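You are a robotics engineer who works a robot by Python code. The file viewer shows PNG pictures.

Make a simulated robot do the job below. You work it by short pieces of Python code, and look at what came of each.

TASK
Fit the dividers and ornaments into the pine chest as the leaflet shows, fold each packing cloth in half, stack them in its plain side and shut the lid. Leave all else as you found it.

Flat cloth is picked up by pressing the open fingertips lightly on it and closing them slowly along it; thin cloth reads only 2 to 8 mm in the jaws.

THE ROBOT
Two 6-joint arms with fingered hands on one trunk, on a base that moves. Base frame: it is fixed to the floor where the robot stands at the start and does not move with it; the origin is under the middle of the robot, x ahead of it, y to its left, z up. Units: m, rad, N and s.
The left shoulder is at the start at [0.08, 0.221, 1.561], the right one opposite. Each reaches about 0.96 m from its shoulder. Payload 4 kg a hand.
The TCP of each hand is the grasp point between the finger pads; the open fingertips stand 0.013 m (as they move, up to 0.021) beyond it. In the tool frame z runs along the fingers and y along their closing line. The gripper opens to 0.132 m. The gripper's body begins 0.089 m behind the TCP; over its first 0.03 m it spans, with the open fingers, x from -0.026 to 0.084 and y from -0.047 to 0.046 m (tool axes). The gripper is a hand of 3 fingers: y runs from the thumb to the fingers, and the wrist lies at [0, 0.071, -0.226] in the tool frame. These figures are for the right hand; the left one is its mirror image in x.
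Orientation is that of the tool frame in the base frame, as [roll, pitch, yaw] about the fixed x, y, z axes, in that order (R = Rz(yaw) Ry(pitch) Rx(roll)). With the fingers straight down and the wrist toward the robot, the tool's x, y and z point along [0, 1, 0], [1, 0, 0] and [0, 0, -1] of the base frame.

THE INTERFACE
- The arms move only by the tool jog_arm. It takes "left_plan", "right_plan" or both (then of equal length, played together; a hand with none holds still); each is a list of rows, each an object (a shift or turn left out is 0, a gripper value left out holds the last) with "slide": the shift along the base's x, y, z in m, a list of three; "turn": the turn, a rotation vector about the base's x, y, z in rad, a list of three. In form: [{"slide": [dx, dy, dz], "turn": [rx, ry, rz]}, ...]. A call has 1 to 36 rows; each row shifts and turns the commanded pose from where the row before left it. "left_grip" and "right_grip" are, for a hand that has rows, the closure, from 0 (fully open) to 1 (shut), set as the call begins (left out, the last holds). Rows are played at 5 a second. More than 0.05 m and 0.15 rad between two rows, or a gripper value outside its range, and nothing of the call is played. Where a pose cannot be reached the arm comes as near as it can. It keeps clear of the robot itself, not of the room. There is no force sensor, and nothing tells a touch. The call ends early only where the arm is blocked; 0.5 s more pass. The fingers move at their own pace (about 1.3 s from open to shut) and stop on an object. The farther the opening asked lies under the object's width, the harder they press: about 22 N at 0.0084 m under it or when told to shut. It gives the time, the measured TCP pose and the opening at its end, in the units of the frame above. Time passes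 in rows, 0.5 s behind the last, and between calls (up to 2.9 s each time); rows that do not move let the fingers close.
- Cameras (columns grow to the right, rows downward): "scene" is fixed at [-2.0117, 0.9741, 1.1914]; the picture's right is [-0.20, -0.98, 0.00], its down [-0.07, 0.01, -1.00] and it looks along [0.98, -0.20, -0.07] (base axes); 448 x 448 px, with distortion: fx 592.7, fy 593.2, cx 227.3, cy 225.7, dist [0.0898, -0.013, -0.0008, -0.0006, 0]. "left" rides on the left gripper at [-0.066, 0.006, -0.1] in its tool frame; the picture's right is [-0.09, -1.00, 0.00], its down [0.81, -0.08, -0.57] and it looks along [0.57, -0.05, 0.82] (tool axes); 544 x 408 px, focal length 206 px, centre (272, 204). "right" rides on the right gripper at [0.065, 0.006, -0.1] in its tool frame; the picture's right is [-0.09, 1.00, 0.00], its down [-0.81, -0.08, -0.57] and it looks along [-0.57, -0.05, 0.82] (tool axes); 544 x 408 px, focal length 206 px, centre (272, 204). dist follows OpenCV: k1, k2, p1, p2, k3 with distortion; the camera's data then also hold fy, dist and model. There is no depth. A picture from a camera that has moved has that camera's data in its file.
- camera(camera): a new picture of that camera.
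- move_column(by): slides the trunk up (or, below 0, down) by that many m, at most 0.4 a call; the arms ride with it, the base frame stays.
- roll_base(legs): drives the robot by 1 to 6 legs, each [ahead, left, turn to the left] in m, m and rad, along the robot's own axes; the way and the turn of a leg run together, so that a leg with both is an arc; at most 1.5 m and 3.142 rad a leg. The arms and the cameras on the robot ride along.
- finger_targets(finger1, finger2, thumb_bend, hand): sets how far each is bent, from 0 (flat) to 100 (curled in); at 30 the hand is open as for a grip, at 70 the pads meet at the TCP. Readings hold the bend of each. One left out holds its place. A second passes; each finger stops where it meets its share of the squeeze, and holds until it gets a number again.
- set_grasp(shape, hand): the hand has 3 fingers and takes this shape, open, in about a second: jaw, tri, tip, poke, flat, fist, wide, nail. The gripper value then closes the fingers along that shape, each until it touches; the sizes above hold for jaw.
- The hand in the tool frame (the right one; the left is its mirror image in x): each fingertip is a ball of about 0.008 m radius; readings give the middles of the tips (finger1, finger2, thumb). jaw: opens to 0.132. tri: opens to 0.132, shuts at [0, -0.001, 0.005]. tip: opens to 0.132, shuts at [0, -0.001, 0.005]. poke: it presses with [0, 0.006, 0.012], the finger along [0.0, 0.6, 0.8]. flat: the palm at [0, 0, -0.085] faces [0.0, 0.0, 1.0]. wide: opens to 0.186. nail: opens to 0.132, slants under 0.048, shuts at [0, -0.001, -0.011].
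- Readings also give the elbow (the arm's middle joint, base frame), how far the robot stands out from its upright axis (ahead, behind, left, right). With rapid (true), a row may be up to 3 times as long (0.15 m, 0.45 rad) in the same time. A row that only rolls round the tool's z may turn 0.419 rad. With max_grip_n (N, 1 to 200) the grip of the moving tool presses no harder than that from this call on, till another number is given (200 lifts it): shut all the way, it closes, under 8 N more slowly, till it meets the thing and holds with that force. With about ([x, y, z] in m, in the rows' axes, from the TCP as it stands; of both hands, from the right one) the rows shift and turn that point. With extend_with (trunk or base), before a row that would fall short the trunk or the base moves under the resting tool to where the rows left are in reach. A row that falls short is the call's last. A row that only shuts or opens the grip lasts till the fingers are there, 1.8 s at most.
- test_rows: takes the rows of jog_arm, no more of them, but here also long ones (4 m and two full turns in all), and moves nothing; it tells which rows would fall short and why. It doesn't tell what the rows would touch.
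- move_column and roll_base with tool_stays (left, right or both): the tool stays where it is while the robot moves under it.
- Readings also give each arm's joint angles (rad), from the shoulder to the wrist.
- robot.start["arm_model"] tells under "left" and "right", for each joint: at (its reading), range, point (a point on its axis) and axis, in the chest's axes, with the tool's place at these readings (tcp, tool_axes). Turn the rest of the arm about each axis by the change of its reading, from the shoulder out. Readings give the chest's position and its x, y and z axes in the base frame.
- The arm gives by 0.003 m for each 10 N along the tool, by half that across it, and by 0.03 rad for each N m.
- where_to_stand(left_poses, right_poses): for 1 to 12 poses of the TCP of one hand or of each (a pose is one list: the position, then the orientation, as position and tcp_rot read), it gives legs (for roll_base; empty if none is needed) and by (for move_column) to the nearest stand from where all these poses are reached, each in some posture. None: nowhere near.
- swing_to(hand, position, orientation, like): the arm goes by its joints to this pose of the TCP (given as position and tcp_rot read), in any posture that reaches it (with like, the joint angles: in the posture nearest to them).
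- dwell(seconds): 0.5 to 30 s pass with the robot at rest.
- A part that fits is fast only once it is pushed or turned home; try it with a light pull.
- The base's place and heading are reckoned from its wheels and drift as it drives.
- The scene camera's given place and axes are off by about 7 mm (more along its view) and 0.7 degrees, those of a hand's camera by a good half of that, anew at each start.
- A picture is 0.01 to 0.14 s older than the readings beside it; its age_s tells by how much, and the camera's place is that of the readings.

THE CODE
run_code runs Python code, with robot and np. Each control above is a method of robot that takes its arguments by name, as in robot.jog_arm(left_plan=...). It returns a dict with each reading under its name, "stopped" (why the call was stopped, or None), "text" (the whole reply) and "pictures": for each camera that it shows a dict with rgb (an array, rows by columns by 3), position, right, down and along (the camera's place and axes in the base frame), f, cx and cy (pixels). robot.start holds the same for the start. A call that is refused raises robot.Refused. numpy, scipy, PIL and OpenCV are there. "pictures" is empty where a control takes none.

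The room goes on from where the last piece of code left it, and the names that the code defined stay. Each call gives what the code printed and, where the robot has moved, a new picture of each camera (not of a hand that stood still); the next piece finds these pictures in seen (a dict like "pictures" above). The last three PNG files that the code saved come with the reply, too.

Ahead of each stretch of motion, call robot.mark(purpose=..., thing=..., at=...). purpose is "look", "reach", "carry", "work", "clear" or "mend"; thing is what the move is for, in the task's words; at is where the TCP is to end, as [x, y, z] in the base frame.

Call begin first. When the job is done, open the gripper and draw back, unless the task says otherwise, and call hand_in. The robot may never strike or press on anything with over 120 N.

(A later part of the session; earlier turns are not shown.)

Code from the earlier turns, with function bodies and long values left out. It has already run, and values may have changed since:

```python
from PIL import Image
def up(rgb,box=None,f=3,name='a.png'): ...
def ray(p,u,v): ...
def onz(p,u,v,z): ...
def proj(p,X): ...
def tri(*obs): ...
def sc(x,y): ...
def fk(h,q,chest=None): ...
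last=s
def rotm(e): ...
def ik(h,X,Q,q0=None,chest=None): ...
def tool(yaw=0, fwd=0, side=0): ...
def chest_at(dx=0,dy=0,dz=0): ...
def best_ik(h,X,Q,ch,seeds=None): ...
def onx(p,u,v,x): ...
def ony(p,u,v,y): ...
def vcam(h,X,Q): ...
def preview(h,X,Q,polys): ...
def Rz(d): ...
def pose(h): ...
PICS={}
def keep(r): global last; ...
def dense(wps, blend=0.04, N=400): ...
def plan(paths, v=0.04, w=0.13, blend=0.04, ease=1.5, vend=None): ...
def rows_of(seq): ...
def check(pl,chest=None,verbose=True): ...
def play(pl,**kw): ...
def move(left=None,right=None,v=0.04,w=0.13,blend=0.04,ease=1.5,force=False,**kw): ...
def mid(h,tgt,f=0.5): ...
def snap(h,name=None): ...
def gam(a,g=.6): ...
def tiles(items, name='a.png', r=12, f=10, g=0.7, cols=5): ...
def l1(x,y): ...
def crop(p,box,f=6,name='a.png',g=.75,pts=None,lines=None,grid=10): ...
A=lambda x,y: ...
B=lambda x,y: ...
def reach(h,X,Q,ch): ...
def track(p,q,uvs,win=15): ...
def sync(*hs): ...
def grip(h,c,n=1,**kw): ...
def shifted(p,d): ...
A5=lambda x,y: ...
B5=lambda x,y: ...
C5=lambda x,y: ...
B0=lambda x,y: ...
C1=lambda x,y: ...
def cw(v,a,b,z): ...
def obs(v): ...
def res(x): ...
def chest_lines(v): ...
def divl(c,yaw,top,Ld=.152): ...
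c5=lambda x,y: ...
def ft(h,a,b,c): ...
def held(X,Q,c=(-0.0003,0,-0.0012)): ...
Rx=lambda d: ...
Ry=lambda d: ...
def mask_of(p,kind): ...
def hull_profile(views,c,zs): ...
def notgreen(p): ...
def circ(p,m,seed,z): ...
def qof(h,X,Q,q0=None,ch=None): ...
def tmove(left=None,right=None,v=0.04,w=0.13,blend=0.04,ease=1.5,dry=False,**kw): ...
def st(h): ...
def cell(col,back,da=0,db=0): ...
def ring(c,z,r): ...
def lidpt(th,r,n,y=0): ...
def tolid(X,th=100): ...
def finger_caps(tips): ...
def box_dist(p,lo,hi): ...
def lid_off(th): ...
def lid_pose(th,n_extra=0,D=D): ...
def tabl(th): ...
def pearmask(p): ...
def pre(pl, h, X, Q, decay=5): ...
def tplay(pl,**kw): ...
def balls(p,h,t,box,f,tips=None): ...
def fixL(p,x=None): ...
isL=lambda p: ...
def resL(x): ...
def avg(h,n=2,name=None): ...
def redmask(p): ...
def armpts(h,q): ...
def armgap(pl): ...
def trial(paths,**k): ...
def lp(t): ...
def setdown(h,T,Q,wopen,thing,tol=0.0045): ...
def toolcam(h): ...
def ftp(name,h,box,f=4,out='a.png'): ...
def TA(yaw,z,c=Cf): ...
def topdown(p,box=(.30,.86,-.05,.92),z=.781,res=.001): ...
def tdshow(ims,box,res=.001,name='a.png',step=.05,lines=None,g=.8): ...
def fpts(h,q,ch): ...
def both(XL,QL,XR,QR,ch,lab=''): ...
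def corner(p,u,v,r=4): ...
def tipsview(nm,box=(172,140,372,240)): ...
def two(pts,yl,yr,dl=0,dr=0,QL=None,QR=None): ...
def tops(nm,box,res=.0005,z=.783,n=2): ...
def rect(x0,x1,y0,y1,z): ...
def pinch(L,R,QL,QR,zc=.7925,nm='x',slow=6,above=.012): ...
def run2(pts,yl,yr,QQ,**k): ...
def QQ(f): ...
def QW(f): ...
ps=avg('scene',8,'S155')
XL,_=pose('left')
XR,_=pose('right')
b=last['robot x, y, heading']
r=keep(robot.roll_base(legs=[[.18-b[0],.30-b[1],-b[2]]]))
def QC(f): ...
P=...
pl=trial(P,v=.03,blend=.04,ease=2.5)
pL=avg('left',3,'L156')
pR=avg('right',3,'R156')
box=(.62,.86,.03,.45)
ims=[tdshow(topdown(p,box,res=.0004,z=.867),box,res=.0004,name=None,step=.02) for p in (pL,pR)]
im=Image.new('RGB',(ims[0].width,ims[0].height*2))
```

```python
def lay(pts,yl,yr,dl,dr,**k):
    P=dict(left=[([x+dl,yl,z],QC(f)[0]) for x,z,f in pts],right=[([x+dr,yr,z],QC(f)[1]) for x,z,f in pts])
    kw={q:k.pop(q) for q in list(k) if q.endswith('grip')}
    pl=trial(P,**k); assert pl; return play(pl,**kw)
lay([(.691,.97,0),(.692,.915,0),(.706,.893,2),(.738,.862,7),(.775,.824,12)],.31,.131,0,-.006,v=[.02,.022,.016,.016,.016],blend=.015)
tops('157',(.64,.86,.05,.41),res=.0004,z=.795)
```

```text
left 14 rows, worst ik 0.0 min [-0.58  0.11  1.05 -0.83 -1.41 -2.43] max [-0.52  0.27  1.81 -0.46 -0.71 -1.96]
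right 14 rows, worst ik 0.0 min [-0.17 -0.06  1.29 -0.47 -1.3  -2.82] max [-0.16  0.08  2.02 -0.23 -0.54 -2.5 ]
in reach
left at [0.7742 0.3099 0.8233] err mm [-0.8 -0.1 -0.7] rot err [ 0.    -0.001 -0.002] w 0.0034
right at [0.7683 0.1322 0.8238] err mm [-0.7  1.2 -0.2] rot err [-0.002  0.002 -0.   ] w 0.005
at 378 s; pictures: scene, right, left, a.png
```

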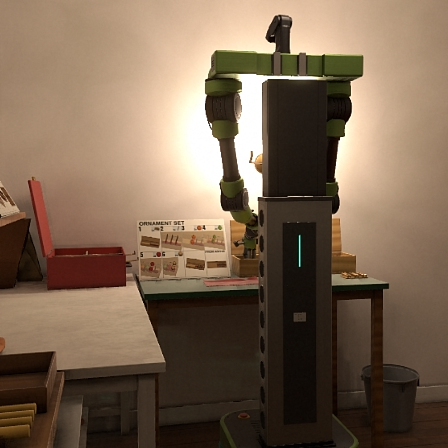

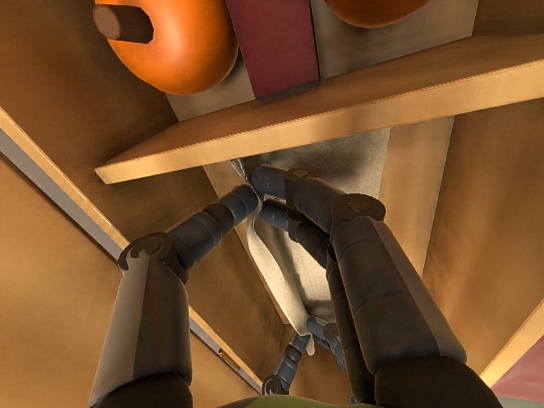

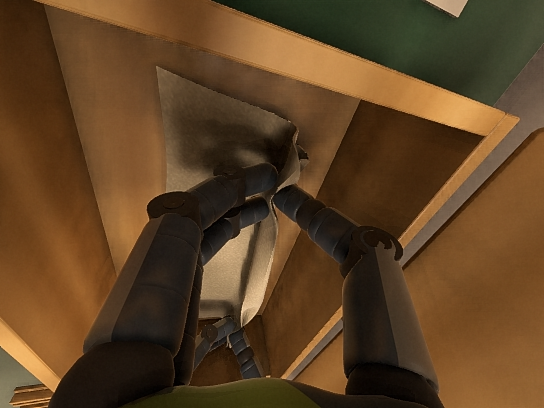

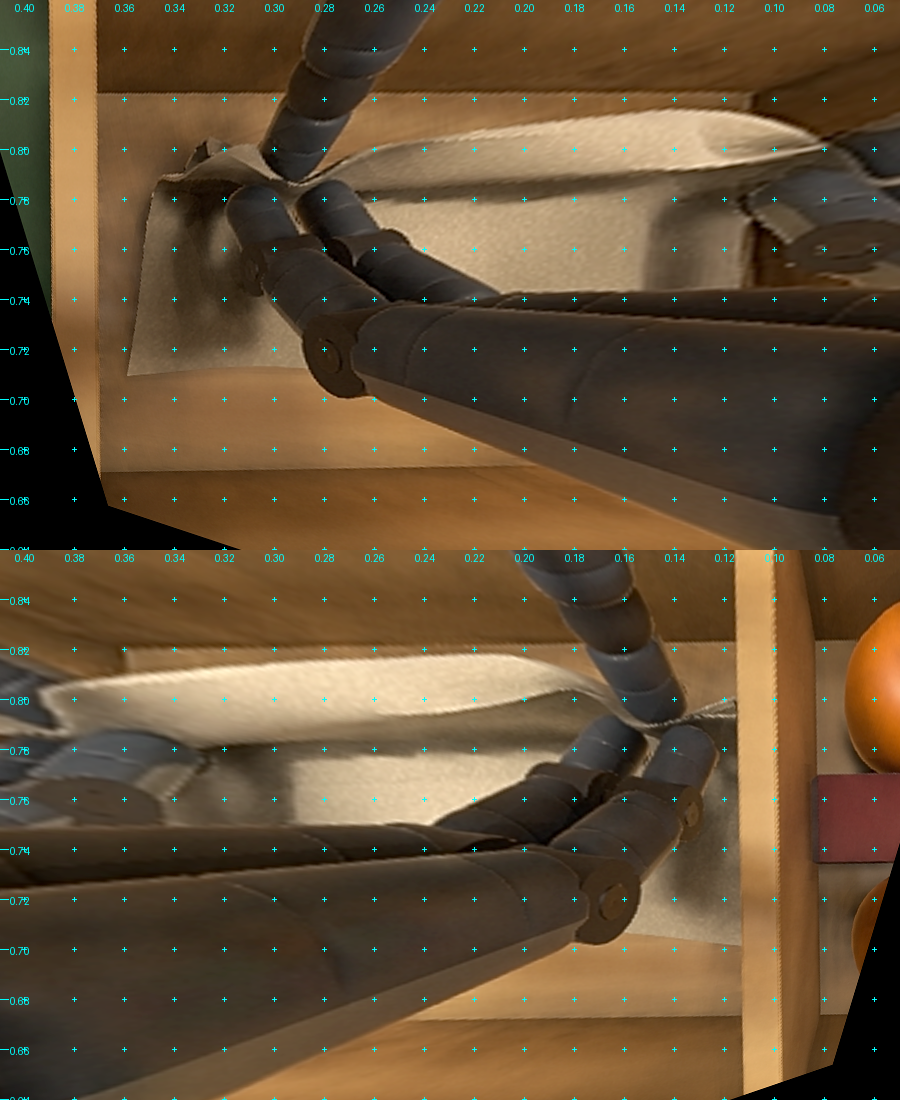

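```python
robot.mark(purpose='clear',thing='white packing cloth',at=[.76,.131,.88])
GS=1-.026/.1318
lay([(.775,.826,12),(.772,.84,10),(.755,.885,5)],.31,.131,0,-.006,v=[.001,.008,.02],blend=.004,ease=1,left_grip=GS,right_grip=GS)
tops('158',(.64,.86,.05,.41),res=.0004,z=.795)
```

```text
left 8 rows, worst ik 0.0 min [-0.52  0.22  1.05 -0.83 -0.97 -2.27] max [-0.51  0.26  1.33 -0.56 -0.71 -1.96]
right 8 rows, worst ik 0.0 min [-0.16  0.05  1.3  -0.47 -0.86 -2.7 ] max [-0.15  0.08  1.54 -0.29 -0.54 -2.5 ]
in reach
left at [0.7545 0.3105 0.8849] err mm [-0.5  0.5 -0.1] rot err [-0.001 -0.003 -0.001] w 0.027
right at [0.7489 0.1323 0.8851] err mm [-0.1  1.3  0.1] rot err [-0.001  0.001 -0.003] w 0.0271
at 382 s; pictures: scene, right, left, a.png
```

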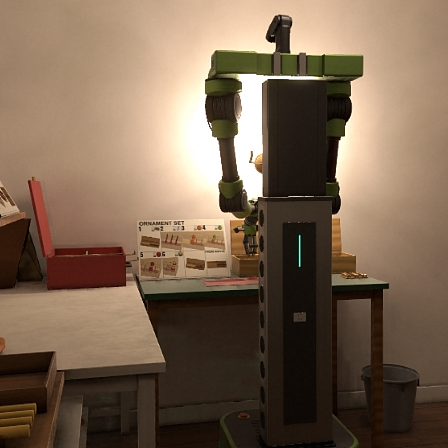

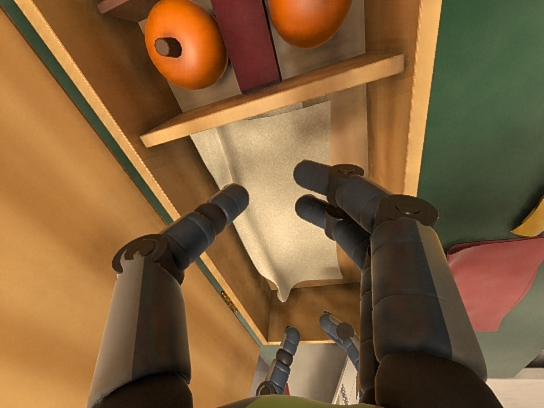

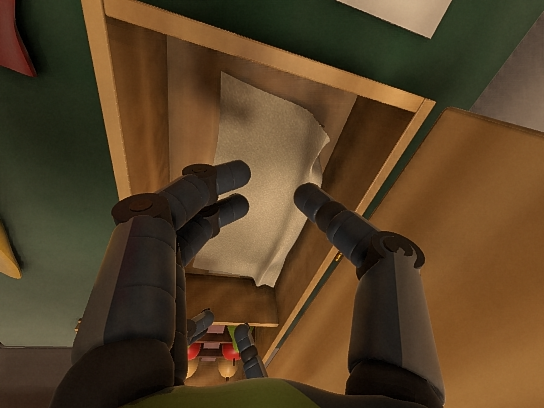

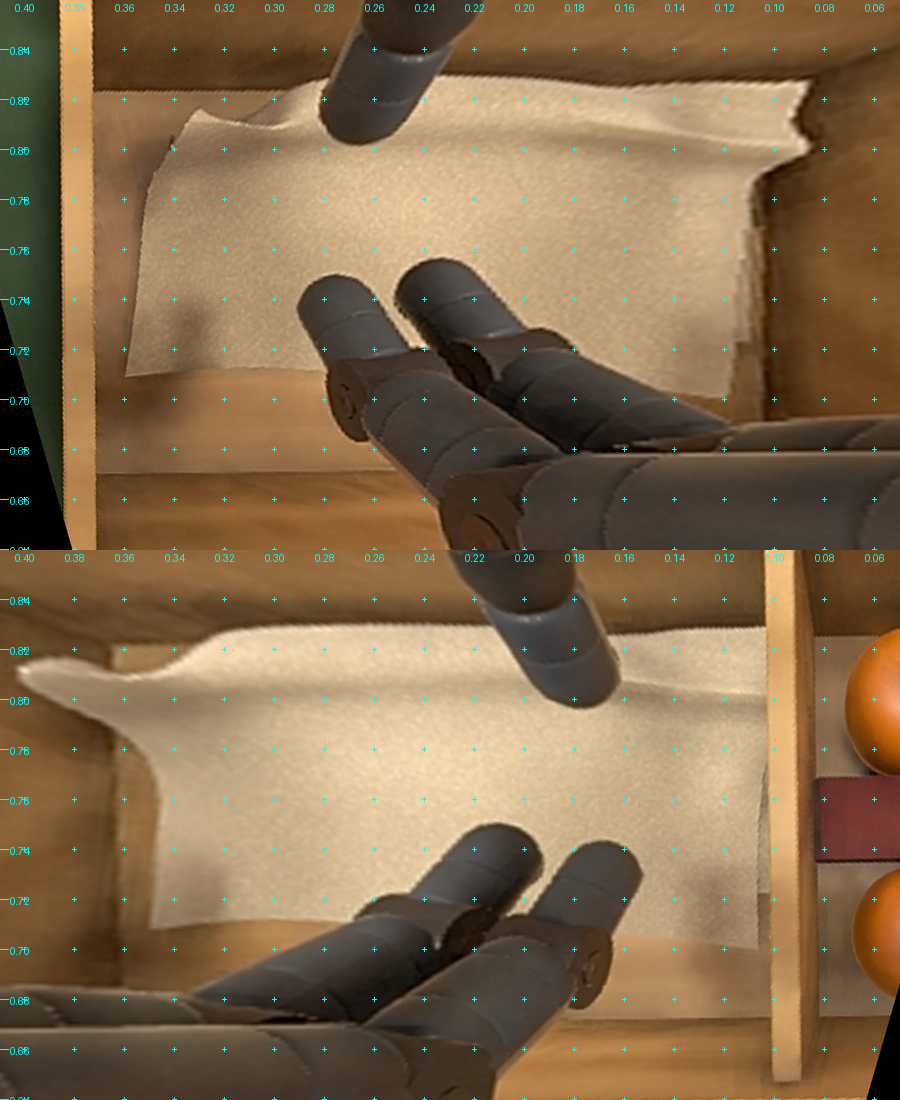

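```python
pL=avg('left',8,'L159'); pR=avg('right',8,'R159')
im=Image.new('RGB',(1100,1100))
im.paste(crop(pL,(250,85,350,195),5.5,None,g=.55),(0,0)); im.paste(crop(pR,(240,230,350,330),5,None,g=.75),(550,0))
im.paste(crop(pL,(180,240,290,300),5,None,g=.55),(0,620)); im.paste(crop(pR,(180,90,340,180),3.4,None,g=.75),(550,620)); im.save('a.png')
print(tri((pL,328,138),(pR,283,302)))
```

```text
(array([0.7965, 0.3405, 0.8302]), [[-1.5, -0.6], [-0.8, 0.4]])
at 382 s; pictures: a.png
```

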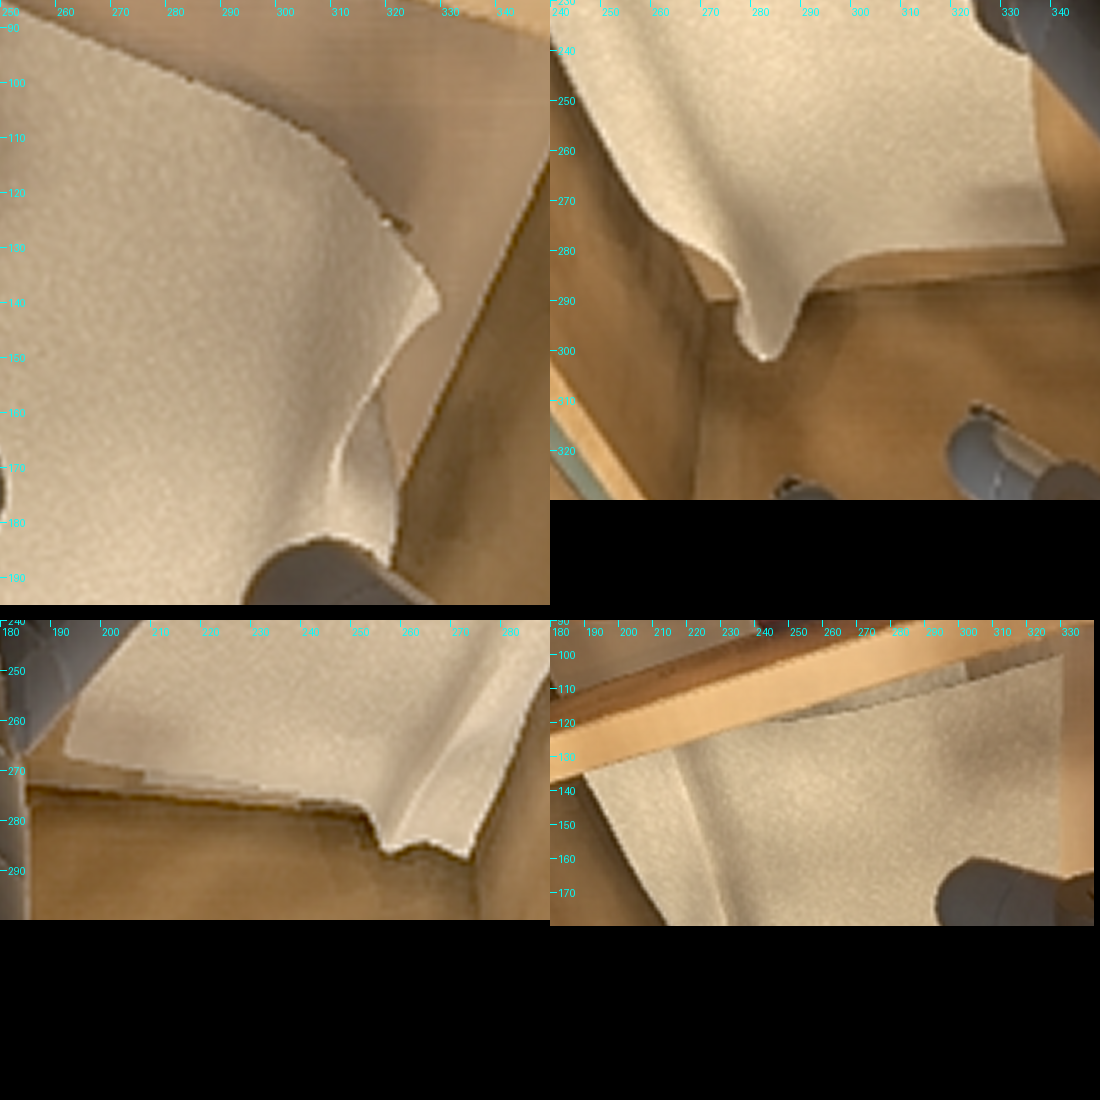

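```python
robot.mark(purpose='reach',thing='red packing cloth',at=[.565,.348,.793])
def QRd(f): return tool(-168,f),tool(174,f)
P=dict(left=[([.73,.31,.91],QC(2)[0]),([.675,.335,.91],QC(0)[0]),([.575,.52,.90],QRd(-2)[0]),([.565,.535,.84],QRd(-3)[0])],
       right=[([.725,.131,.91],QC(2)[1]),([.67,.155,.91],QC(0)[1]),([.575,.335,.90],QRd(-2)[1]),([.565,.35,.84],QRd(-3)[1])])
pl=trial(P,v=[.025,.04,.045,.025],blend=.025); print(armgap(pl)); print(np.array([x for x,q in pl['right']]).round(3))
GP=1-.036/.1318
play(pl,left_grip=GP,right_grip=GP)
tops('160',(.42,.66,.27,.63),res=.0004,z=.787)
```

```text
left 12 rows, worst ik 0.0 min [-0.53 -0.35  1.33 -0.56 -1.16 -2.84] max [-0.01  0.22  1.96 -0.19 -0.85 -2.27]
right 12 rows, worst ik 0.0 min [-0.85 -0.11  1.53 -0.57 -1.26 -2.73] max [-0.15  0.05  1.81 -0.27 -0.86 -2.05]
in reach
0.155
[[0.749 0.131 0.885]
 [0.744 0.131 0.891]
 [0.728 0.132 0.904]
 [0.698 0.143 0.91 ]
 [0.667 0.164 0.909]
 [0.646 0.2   0.908]
 [0.627 0.236 0.906]
 [0.608 0.272 0.904]
 [0.589 0.308 0.902]
 [0.574 0.335 0.889]
 [0.57  0.343 0.868]
 [0.566 0.348 0.847]
 [0.565 0.35  0.84 ]]
left at [0.564  0.5359 0.8403] err mm [-1.   0.9  0.3] rot err [-0.003 -0.004 -0.   ] w 0.0362
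right at [0.5642 0.3513 0.8409] err mm [-0.8  1.3  0.9] rot err [-0.002 -0.001 -0.002] w 0.0366
at 386 s; pictures: scene, right, left, a.png
```

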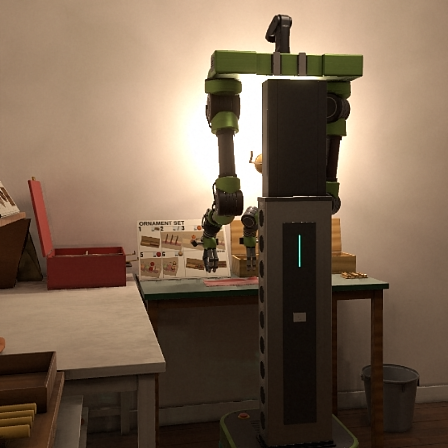

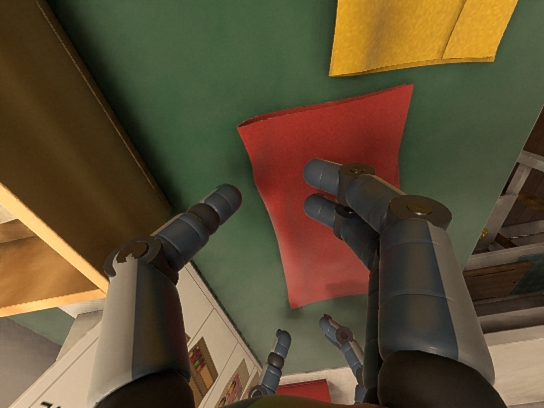

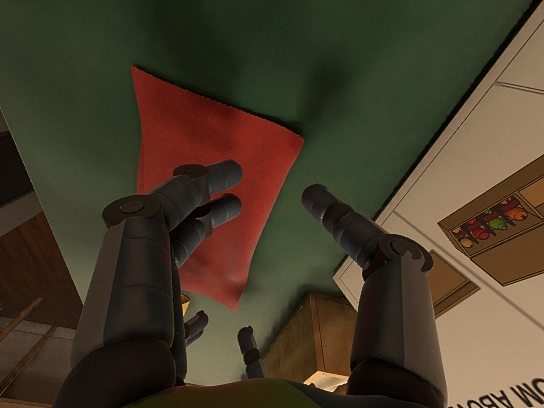

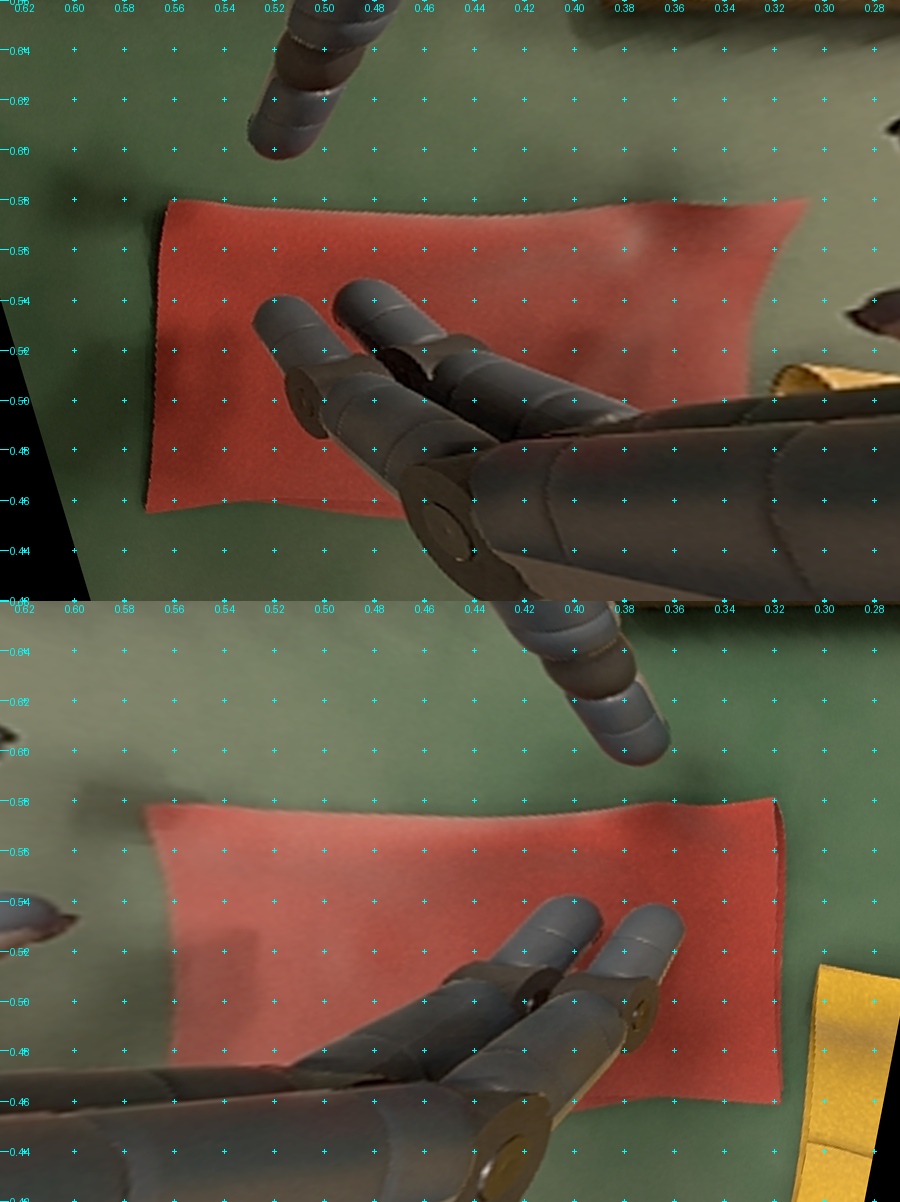

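```python
pinch([.5645,.522],[.5655,.346],QRd(-3)[0],QRd(-3)[1],zc=.7935,nm='161',slow=5)
```

```text
left 6 rows, worst ik 0.0 min [-0.07 -0.35  1.65 -0.26 -0.85 -2.84] max [-0.02 -0.31  1.82 -0.19 -0.73 -2.73]
right 6 rows, worst ik 0.0 min [-0.84 -0.03  1.36 -0.6  -1.16 -2.05] max [-0.84 -0.    1.53 -0.56 -1.04 -1.97]
in reach
left at [0.5642 0.5231 0.7956] err mm [-0.3  1.1  2.1] rot err [-0.002 -0.008  0.002] w 0.0364
right at [0.5649 0.348  0.7959] err mm [-0.6  2.   2.4] rot err [-0.002 -0.003 -0.002] w 0.0369
left width 0.0 [[-0.0119, 0.0082, 0.006], [0.012, 0.0033, 0.0043], [0.0001, -0.0105, 0.0044]] [70.0, 71.0, 70.0] [0.5636, 0.5223, 0.7958] t 389.5
right width 0.0 [[0.0119, 0.009, 0.0042], [-0.0115, 0.0069, 0.0076], [-0.0003, -0.0071, 0.004]] [69.0, 70.0, 70.0] [0.5642, 0.3483, 0.7968] t 389.5
left width 0.0 [[-0.0115, 0.007, 0.0065], [0.012, 0.0033, 0.0043], [0.0004, -0.0087, 0.0042]] [70.0, 71.0, 70.0] [0.5641, 0.5223, 0.7958] t 390.1
right width 0.0 [[0.0122, 0.0075, 0.0043], [-0.0128, 0.006, 0.0062], [-0.0003, -0.0071, 0.004]] [70.0, 70.0, 70.0] [0.5643, 0.3483, 0.7963] t 390.1
at 390 s; pictures: scene, right, left, a.png
```

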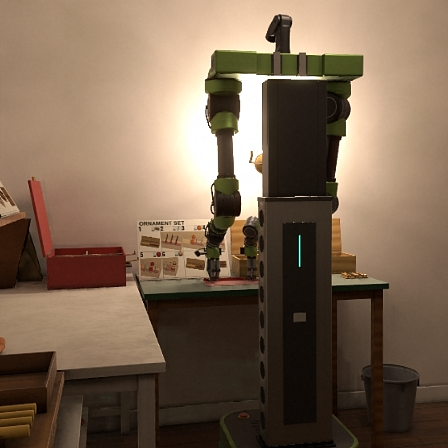

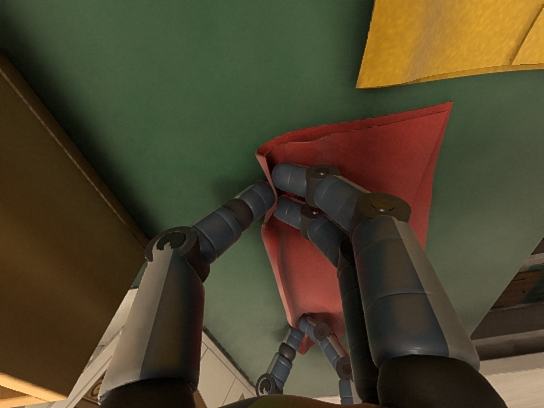

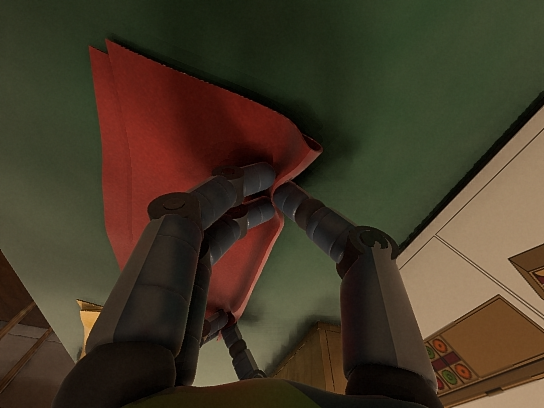

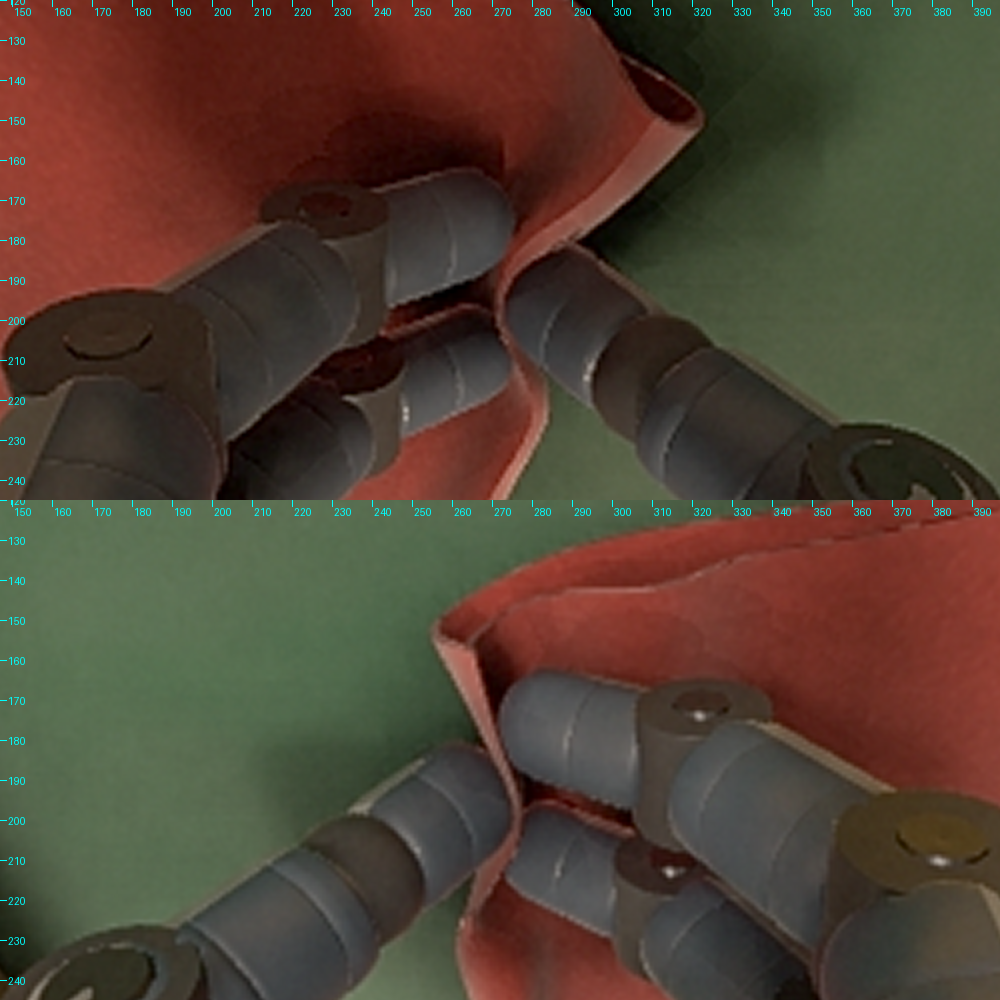

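```python
robot.mark(purpose='carry',thing='red packing cloth',at=[.765,.137,.83])
move(left=[([.56,.522,.835],QRd(0)[0])],right=[([.56,.346,.835],QRd(0)[1])],v=.011,blend=0,ease=1); st('left'); st('right')
tipsview('162',(147,120,397,245))
```

```text
left 5 rows, worst ik 0.0 min [-0.07 -0.38  1.65 -0.26 -0.78 -2.74] max [-0.07 -0.31  1.82 -0.26 -0.73 -2.73]
right 5 rows, worst ik 0.0 min [-0.87 -0.06  1.36 -0.63 -1.13 -1.99] max [-0.84  0.    1.54 -0.6  -1.04 -1.97]
left at [0.5597 0.523  0.8351] err mm [-0.3  1.   0.1] rot err [-0.003 -0.002 -0.002] w 0.0
right at [0.5591 0.3479 0.836 ] err mm [-0.9  1.9  1. ] rot err [ 0.002 -0.001  0.002] w 0.0
left width 0.0 [[-0.0129, 0.0054, 0.0064], [0.012, 0.0033, 0.0043], [0.0004, -0.0087, 0.0042]] [71.0, 71.0, 70.0] [0.5597, 0.523, 0.8351] t 391.6
right width 0.0 [[0.0122, 0.0075, 0.0043], [-0.0128, 0.006, 0.0062], [0.0007, -0.0054, 0.0037]] [70.0, 71.0, 70.0] [0.5591, 0.3479, 0.836] t 391.6
at 392 s; pictures: scene, right, left, a.png
```

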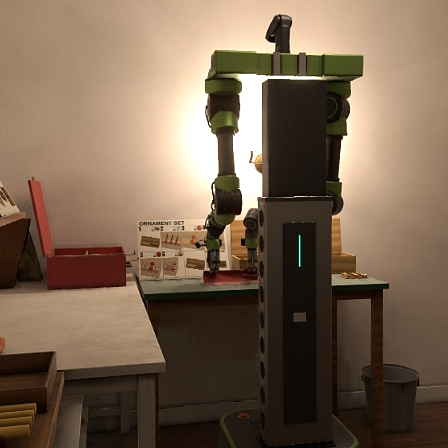

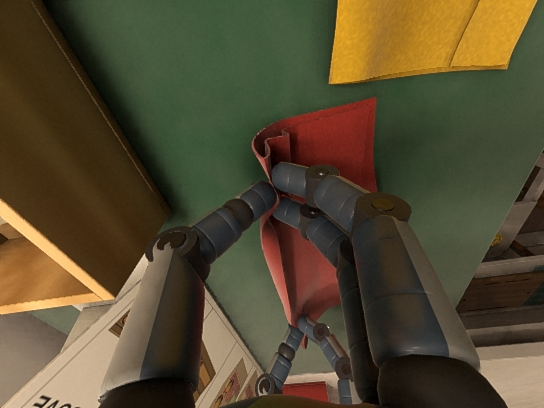

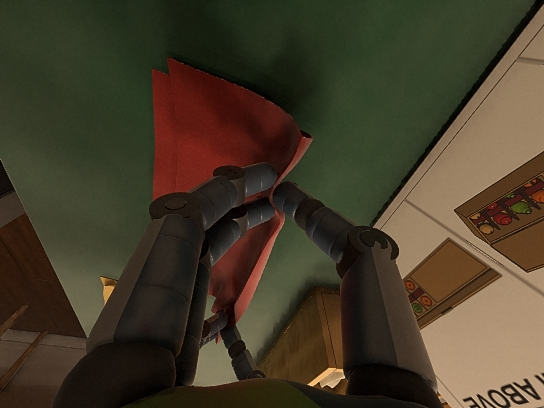

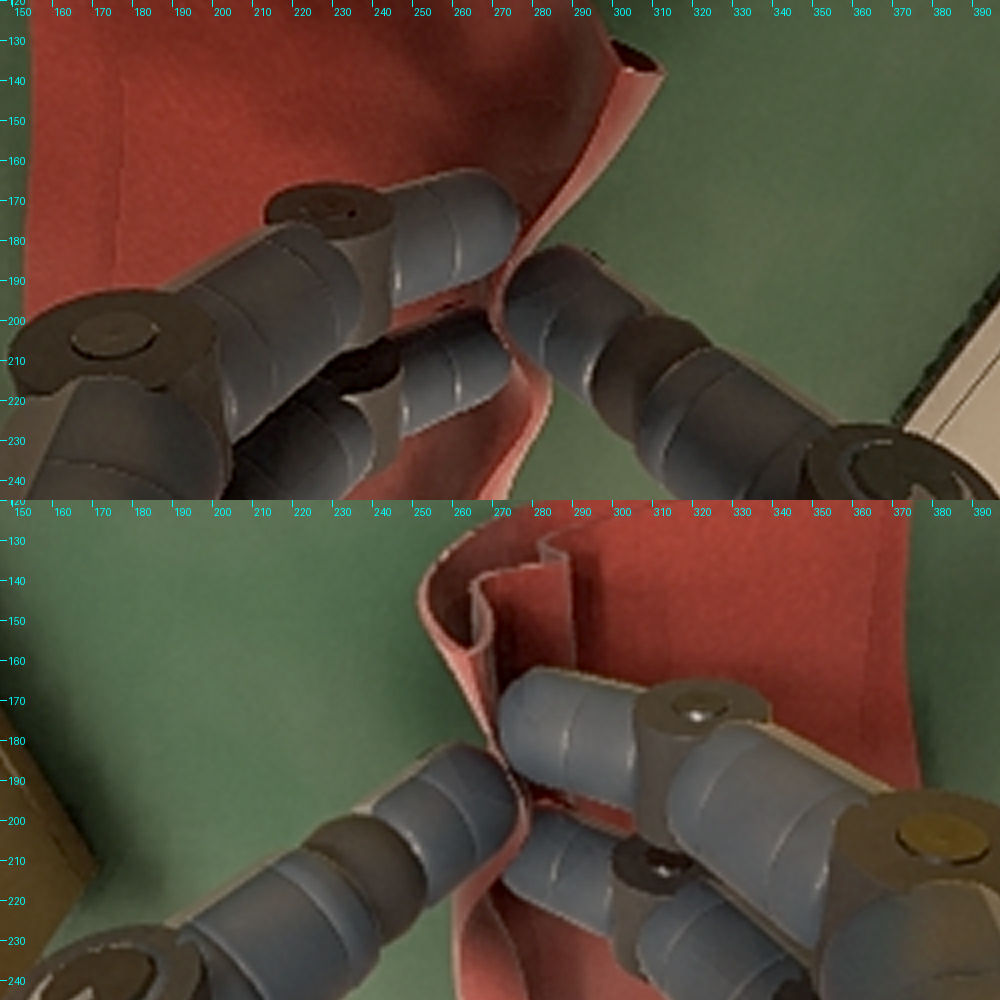

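```python
P=dict(left=[([.54,.515,.93],QRd(0)[0]),([.565,.43,1.01],QC(0)[0]),([.686,.3125,1.005],QC(0)[0])],right=[([.54,.339,.93],QRd(0)[1]),([.565,.254,1.01],QC(0)[1]),([.686,.1365,1.005],QC(0)[1])])
pl=trial(P,v=[.025,.03,.028],blend=.04,ease=2.5); print(armgap(pl)); print(np.array([x for x,q in pl['right']]).round(3)); play(pl); st('left'); st('right')
tops('163',(.62,.86,.03,.45),res=.0004,z=.875)
```

```text
left 17 rows, worst ik 0.0 min [-0.56 -0.45  1.82 -0.45 -1.43 -2.76] max [-0.07  0.13  2.25 -0.24 -0.78 -2.46]
right 17 rows, worst ik 0.0 min [-0.89 -0.18  1.54 -0.63 -1.47 -2.8 ] max [-0.18 -0.02  2.16 -0.23 -1.13 -1.99]
in reach
0.151
[[0.56  0.346 0.835]
 [0.559 0.346 0.84 ]
 [0.556 0.345 0.853]
 [0.552 0.343 0.875]
 [0.547 0.341 0.898]
 [0.544 0.335 0.92 ]
 [0.545 0.323 0.943]
 [0.55  0.304 0.963]
 [0.556 0.284 0.982]
 [0.565 0.263 0.998]
 [0.579 0.242 1.007]
 [0.597 0.223 1.009]
 [0.616 0.205 1.008]
 [0.635 0.186 1.007]
 [0.653 0.168 1.006]
 [0.671 0.151 1.006]
 [0.682 0.14  1.005]
 [0.686 0.136 1.005]]
left at [0.6851 0.3126 1.0052] err mm [-0.9  0.1  0.2] rot err [ 0.003  0.002 -0.004] w 0.0
right at [0.6851 0.1374 1.0058] err mm [-0.9  0.9  0.8] rot err [0.003 0.003 0.   ] w 0.0
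left width 0.0 [[-0.0129, 0.0054, 0.0064], [0.012, 0.0033, 0.0043], [0.0004, -0.0087, 0.0042]] [71.0, 71.0, 70.0] [0.6851, 0.3126, 1.0052] t 395.5
right width 0.0 [[0.0122, 0.0075, 0.0043], [-0.0128, 0.006, 0.0062], [0.0007, -0.0054, 0.0037]] [70.0, 71.0, 70.0] [0.6851, 0.1374, 1.0058] t 395.5
at 396 s; pictures: scene, right, left, a.png
```

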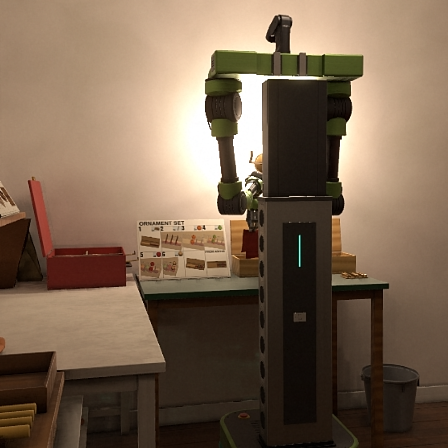

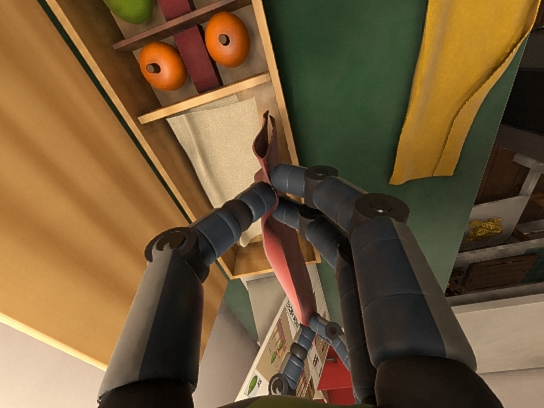

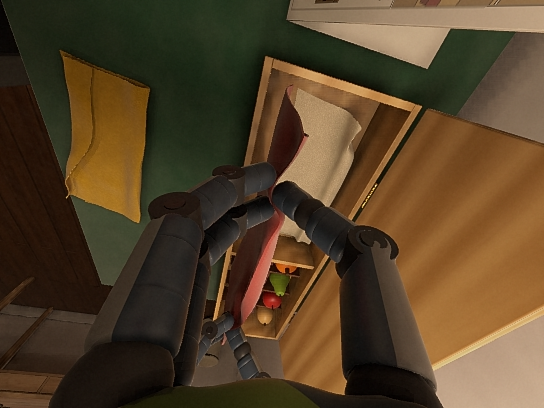

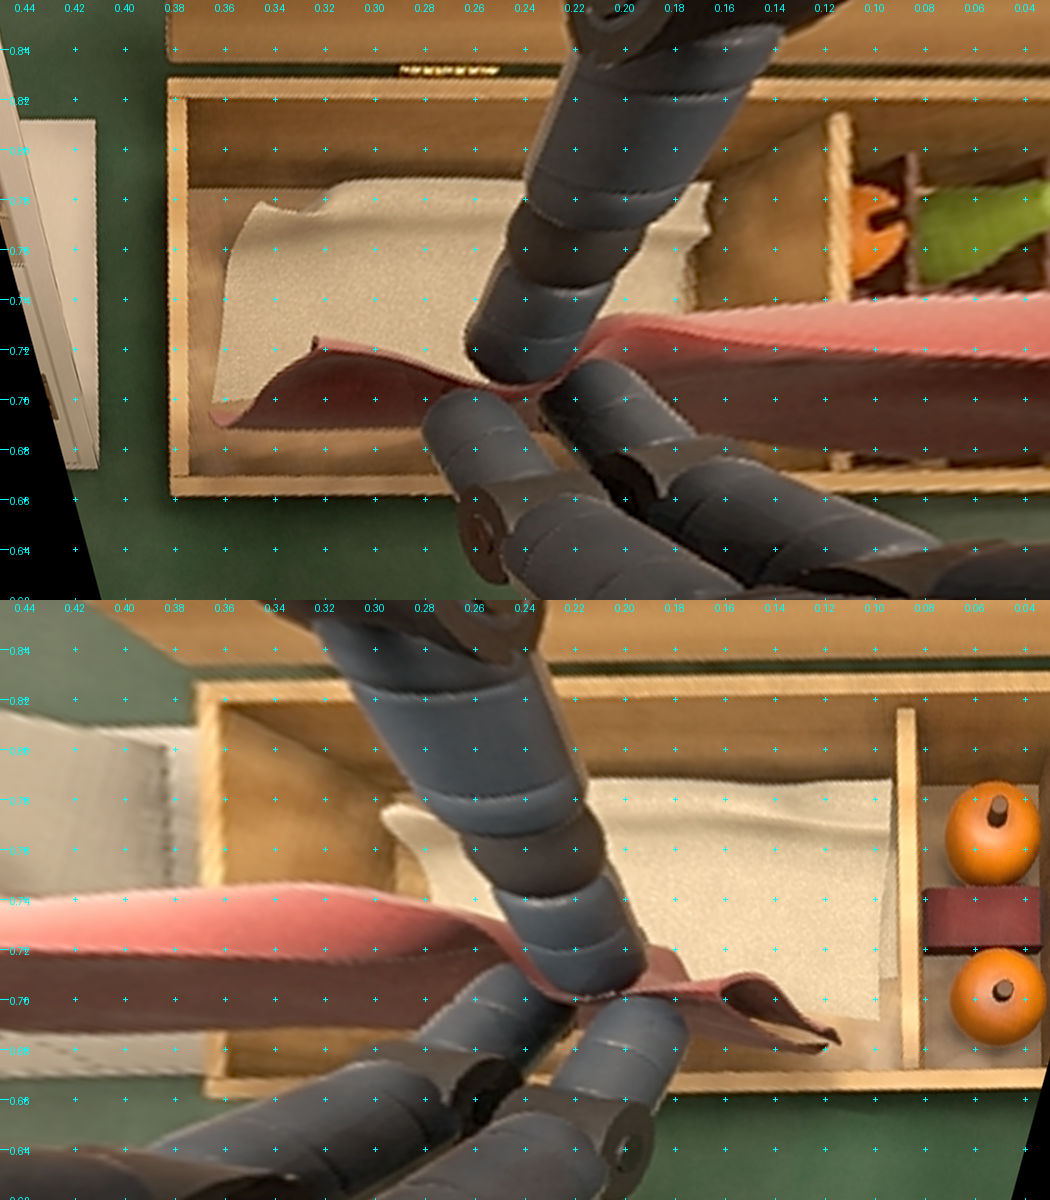

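```python
lay([(.685,.975,0),(.685,.922,0),(.70,.899,2),(.733,.868,7),(.773,.829,12)],.3055,.1295,0,0,v=[.02,.022,.016,.016,.016],blend=.015)
tops('164',(.64,.86,.05,.41),res=.0004,z=.797)
```

```text
left 14 rows, worst ik 0.0 min [-0.58  0.11  1.07 -0.82 -1.41 -2.46] max [-0.53  0.26  1.82 -0.45 -0.73 -1.96]
right 14 rows, worst ik 0.0 min [-0.19 -0.06  1.3  -0.45 -1.32 -2.8 ] max [-0.15  0.08  2.   -0.23 -0.55 -2.52]
in reach
left at [0.7724 0.3056 0.8287] err mm [-0.6  0.1 -0.3] rot err [-0.003  0.001 -0.004] w 0.0
right at [0.7717 0.1306 0.8297] err mm [-1.3  1.1  0.7] rot err [-0.    -0.001  0.004] w 0.0
at 400 s; pictures: scene, right, left, a.png
```

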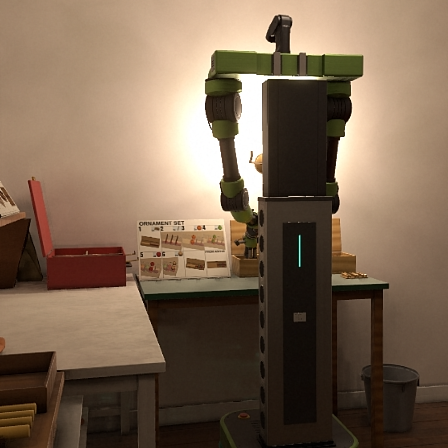

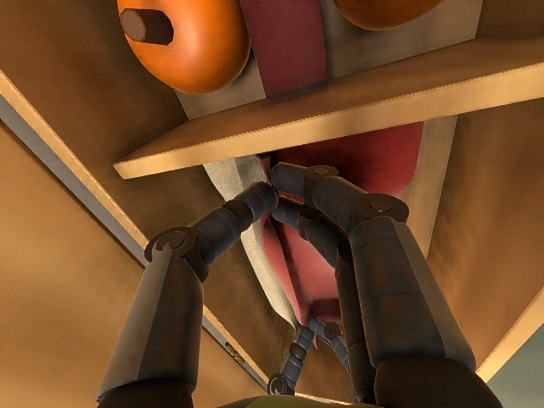

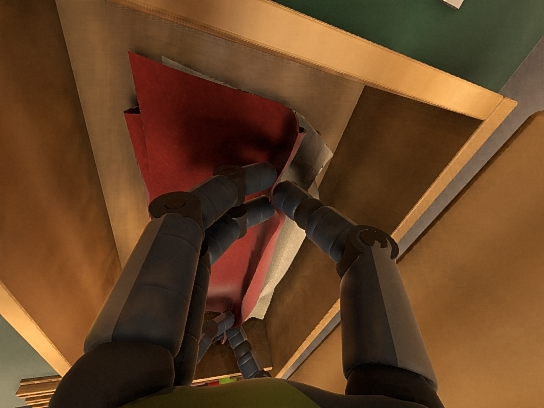

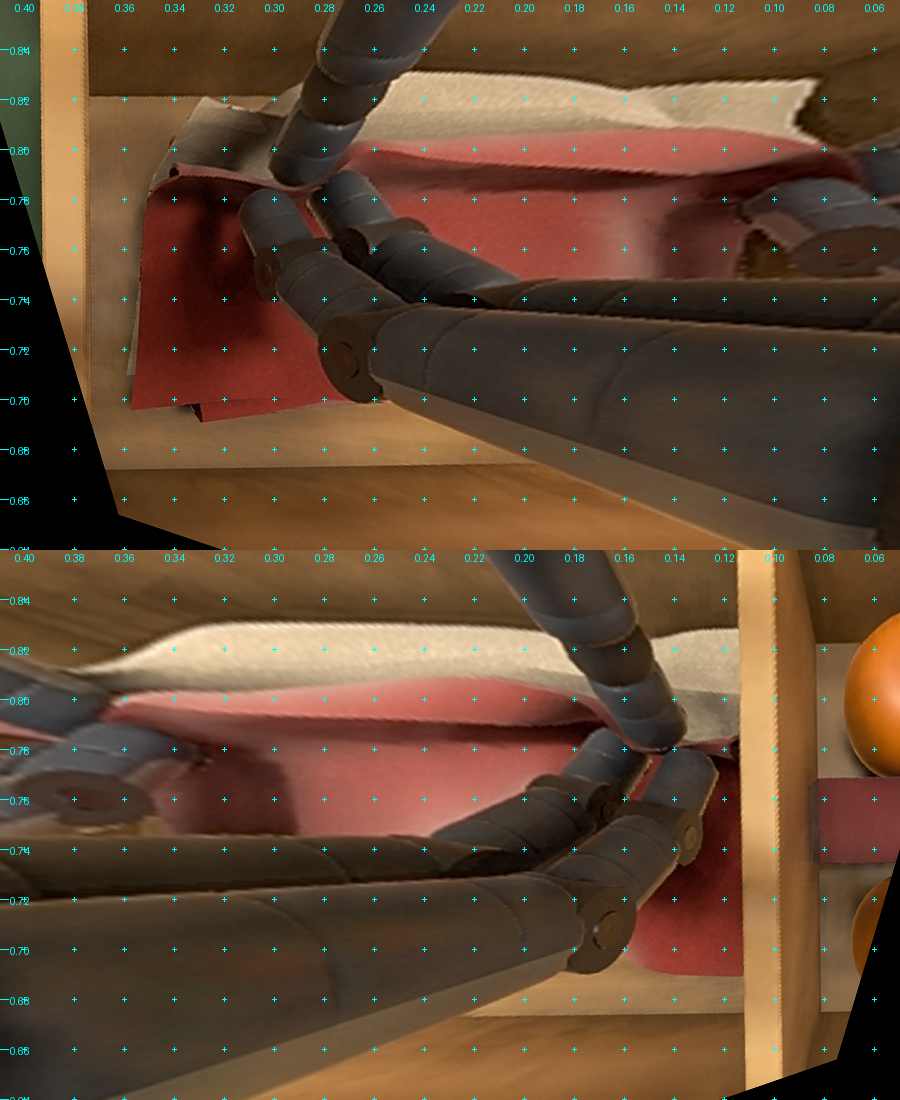

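```python
pL=avg('left',8,'L165'); pR=avg('right',8,'R165')
im=Image.new('RGB',(1200,1000))
im.paste(crop(pL,(100,35,260,300),3.7,None,g=.55),(0,0)); im.paste(crop(pR,(290,105,450,350),3.7,None,g=.6),(600,0)); im.save('a.png')
im=Image.new('RGB',(1200,1000))
im.paste(crop(avg('scene',6,'S165'),(225,215,275,285),12,None,g=.6),(0,0)); im.paste(crop(PICS['L163'],(255,75,335,200),7,None,g=.55),(600,0)); im.save('b.png')
```

```text
at 400 s; pictures: a.png, b.png
```

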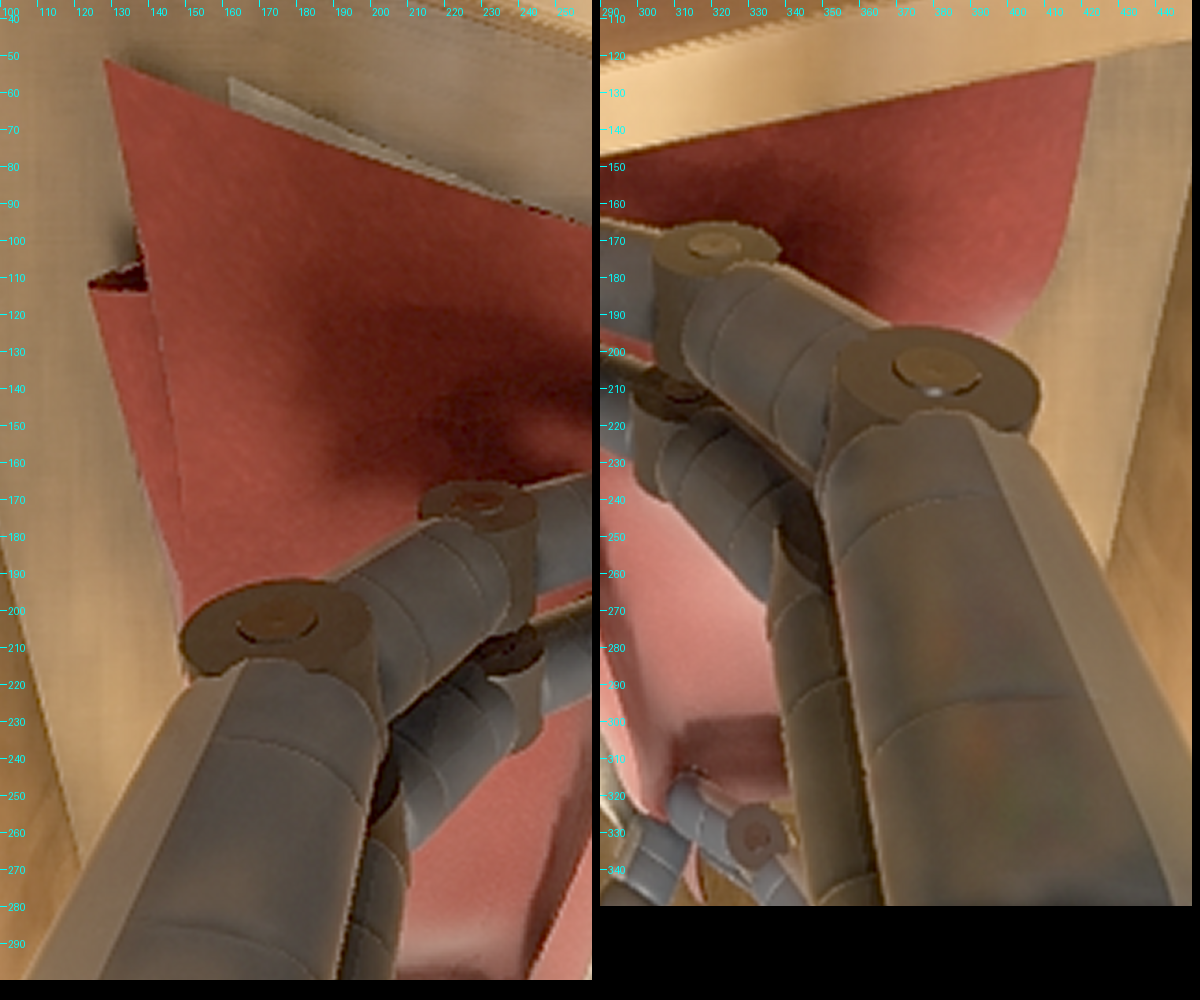

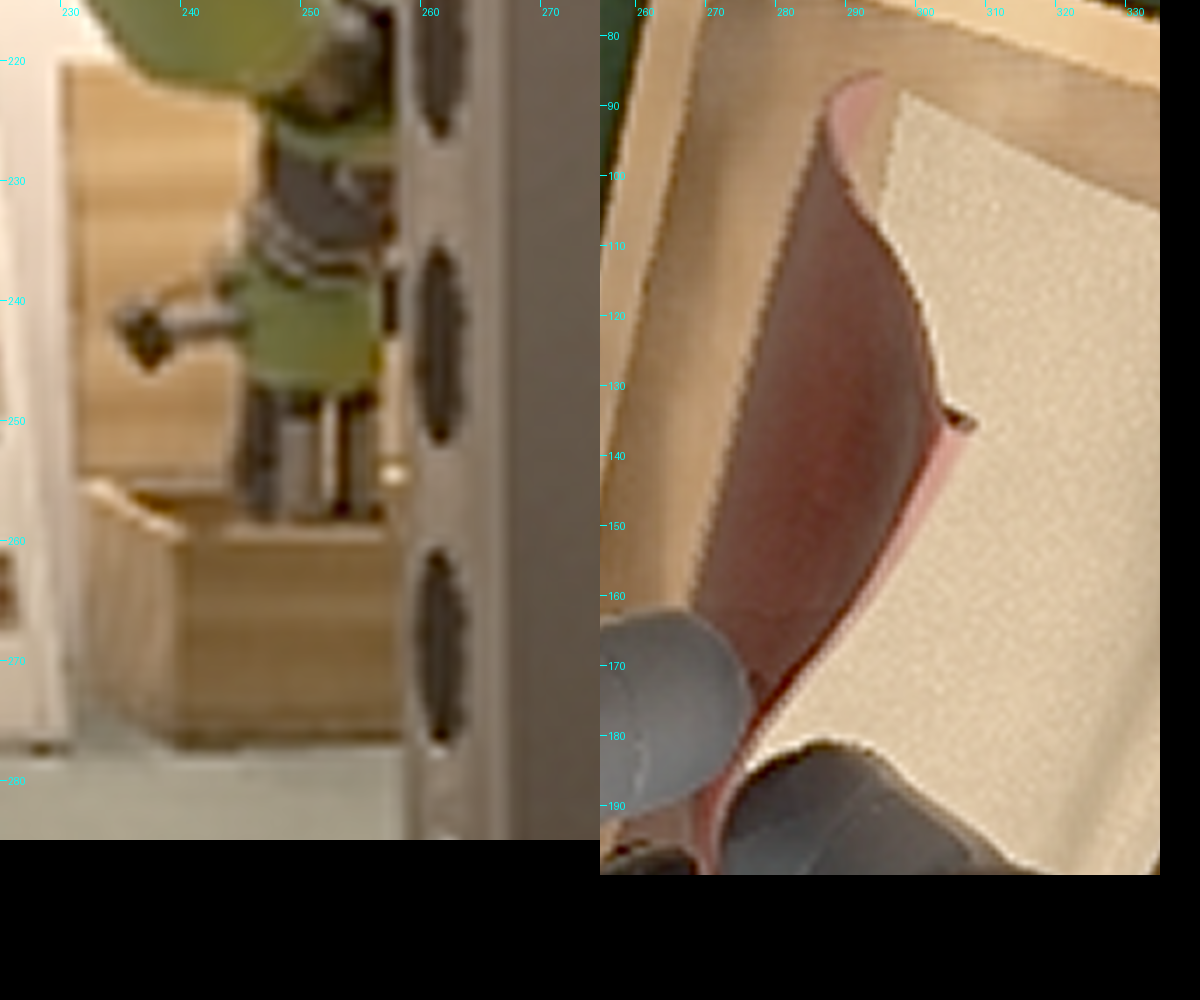

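```python
robot.mark(purpose='mend',thing='red packing cloth',at=[.777,.1295,.83])
lay([(.735,.878,6),(.695,.925,1),(.678,.948,0)],.3055,.1295,0,0,v=.022,blend=.015,ease=2)
pL=avg('left',2,'L166'); pR=avg('right',2,'R166')
im=Image.new('RGB',(1200,1000))
im.paste(crop(pL,(210,60,360,310),4,None,g=.55),(0,0)); im.paste(crop(pR,(200,60,350,310),4,None,g=.6),(600,0)); im.save('b.png')
ps=avg('scene',6,'S166'); crop(ps,(225,215,275,285),12,'c.png',g=.6)
```

```text
left 9 rows, worst ik 0.0 min [-0.59  0.09  1.07 -0.82 -1.28 -2.36] max [-0.53  0.26  1.7  -0.48 -0.73 -1.96]
right 9 rows, worst ik 0.0 min [-0.17 -0.08  1.3  -0.45 -1.16 -2.77] max [-0.15  0.08  1.89 -0.24 -0.55 -2.52]
in reach
left at [0.6774 0.3054 0.9482] err mm [-0.6 -0.1  0.2] rot err [ 0.    -0.002 -0.002] w 0.0
right at [0.6776 0.1308 0.949 ] err mm [-0.4  1.3  1. ] rot err [-0.001 -0.004  0.003] w 0.0
at 403 s; pictures: scene, right, left, b.png, c.png
```

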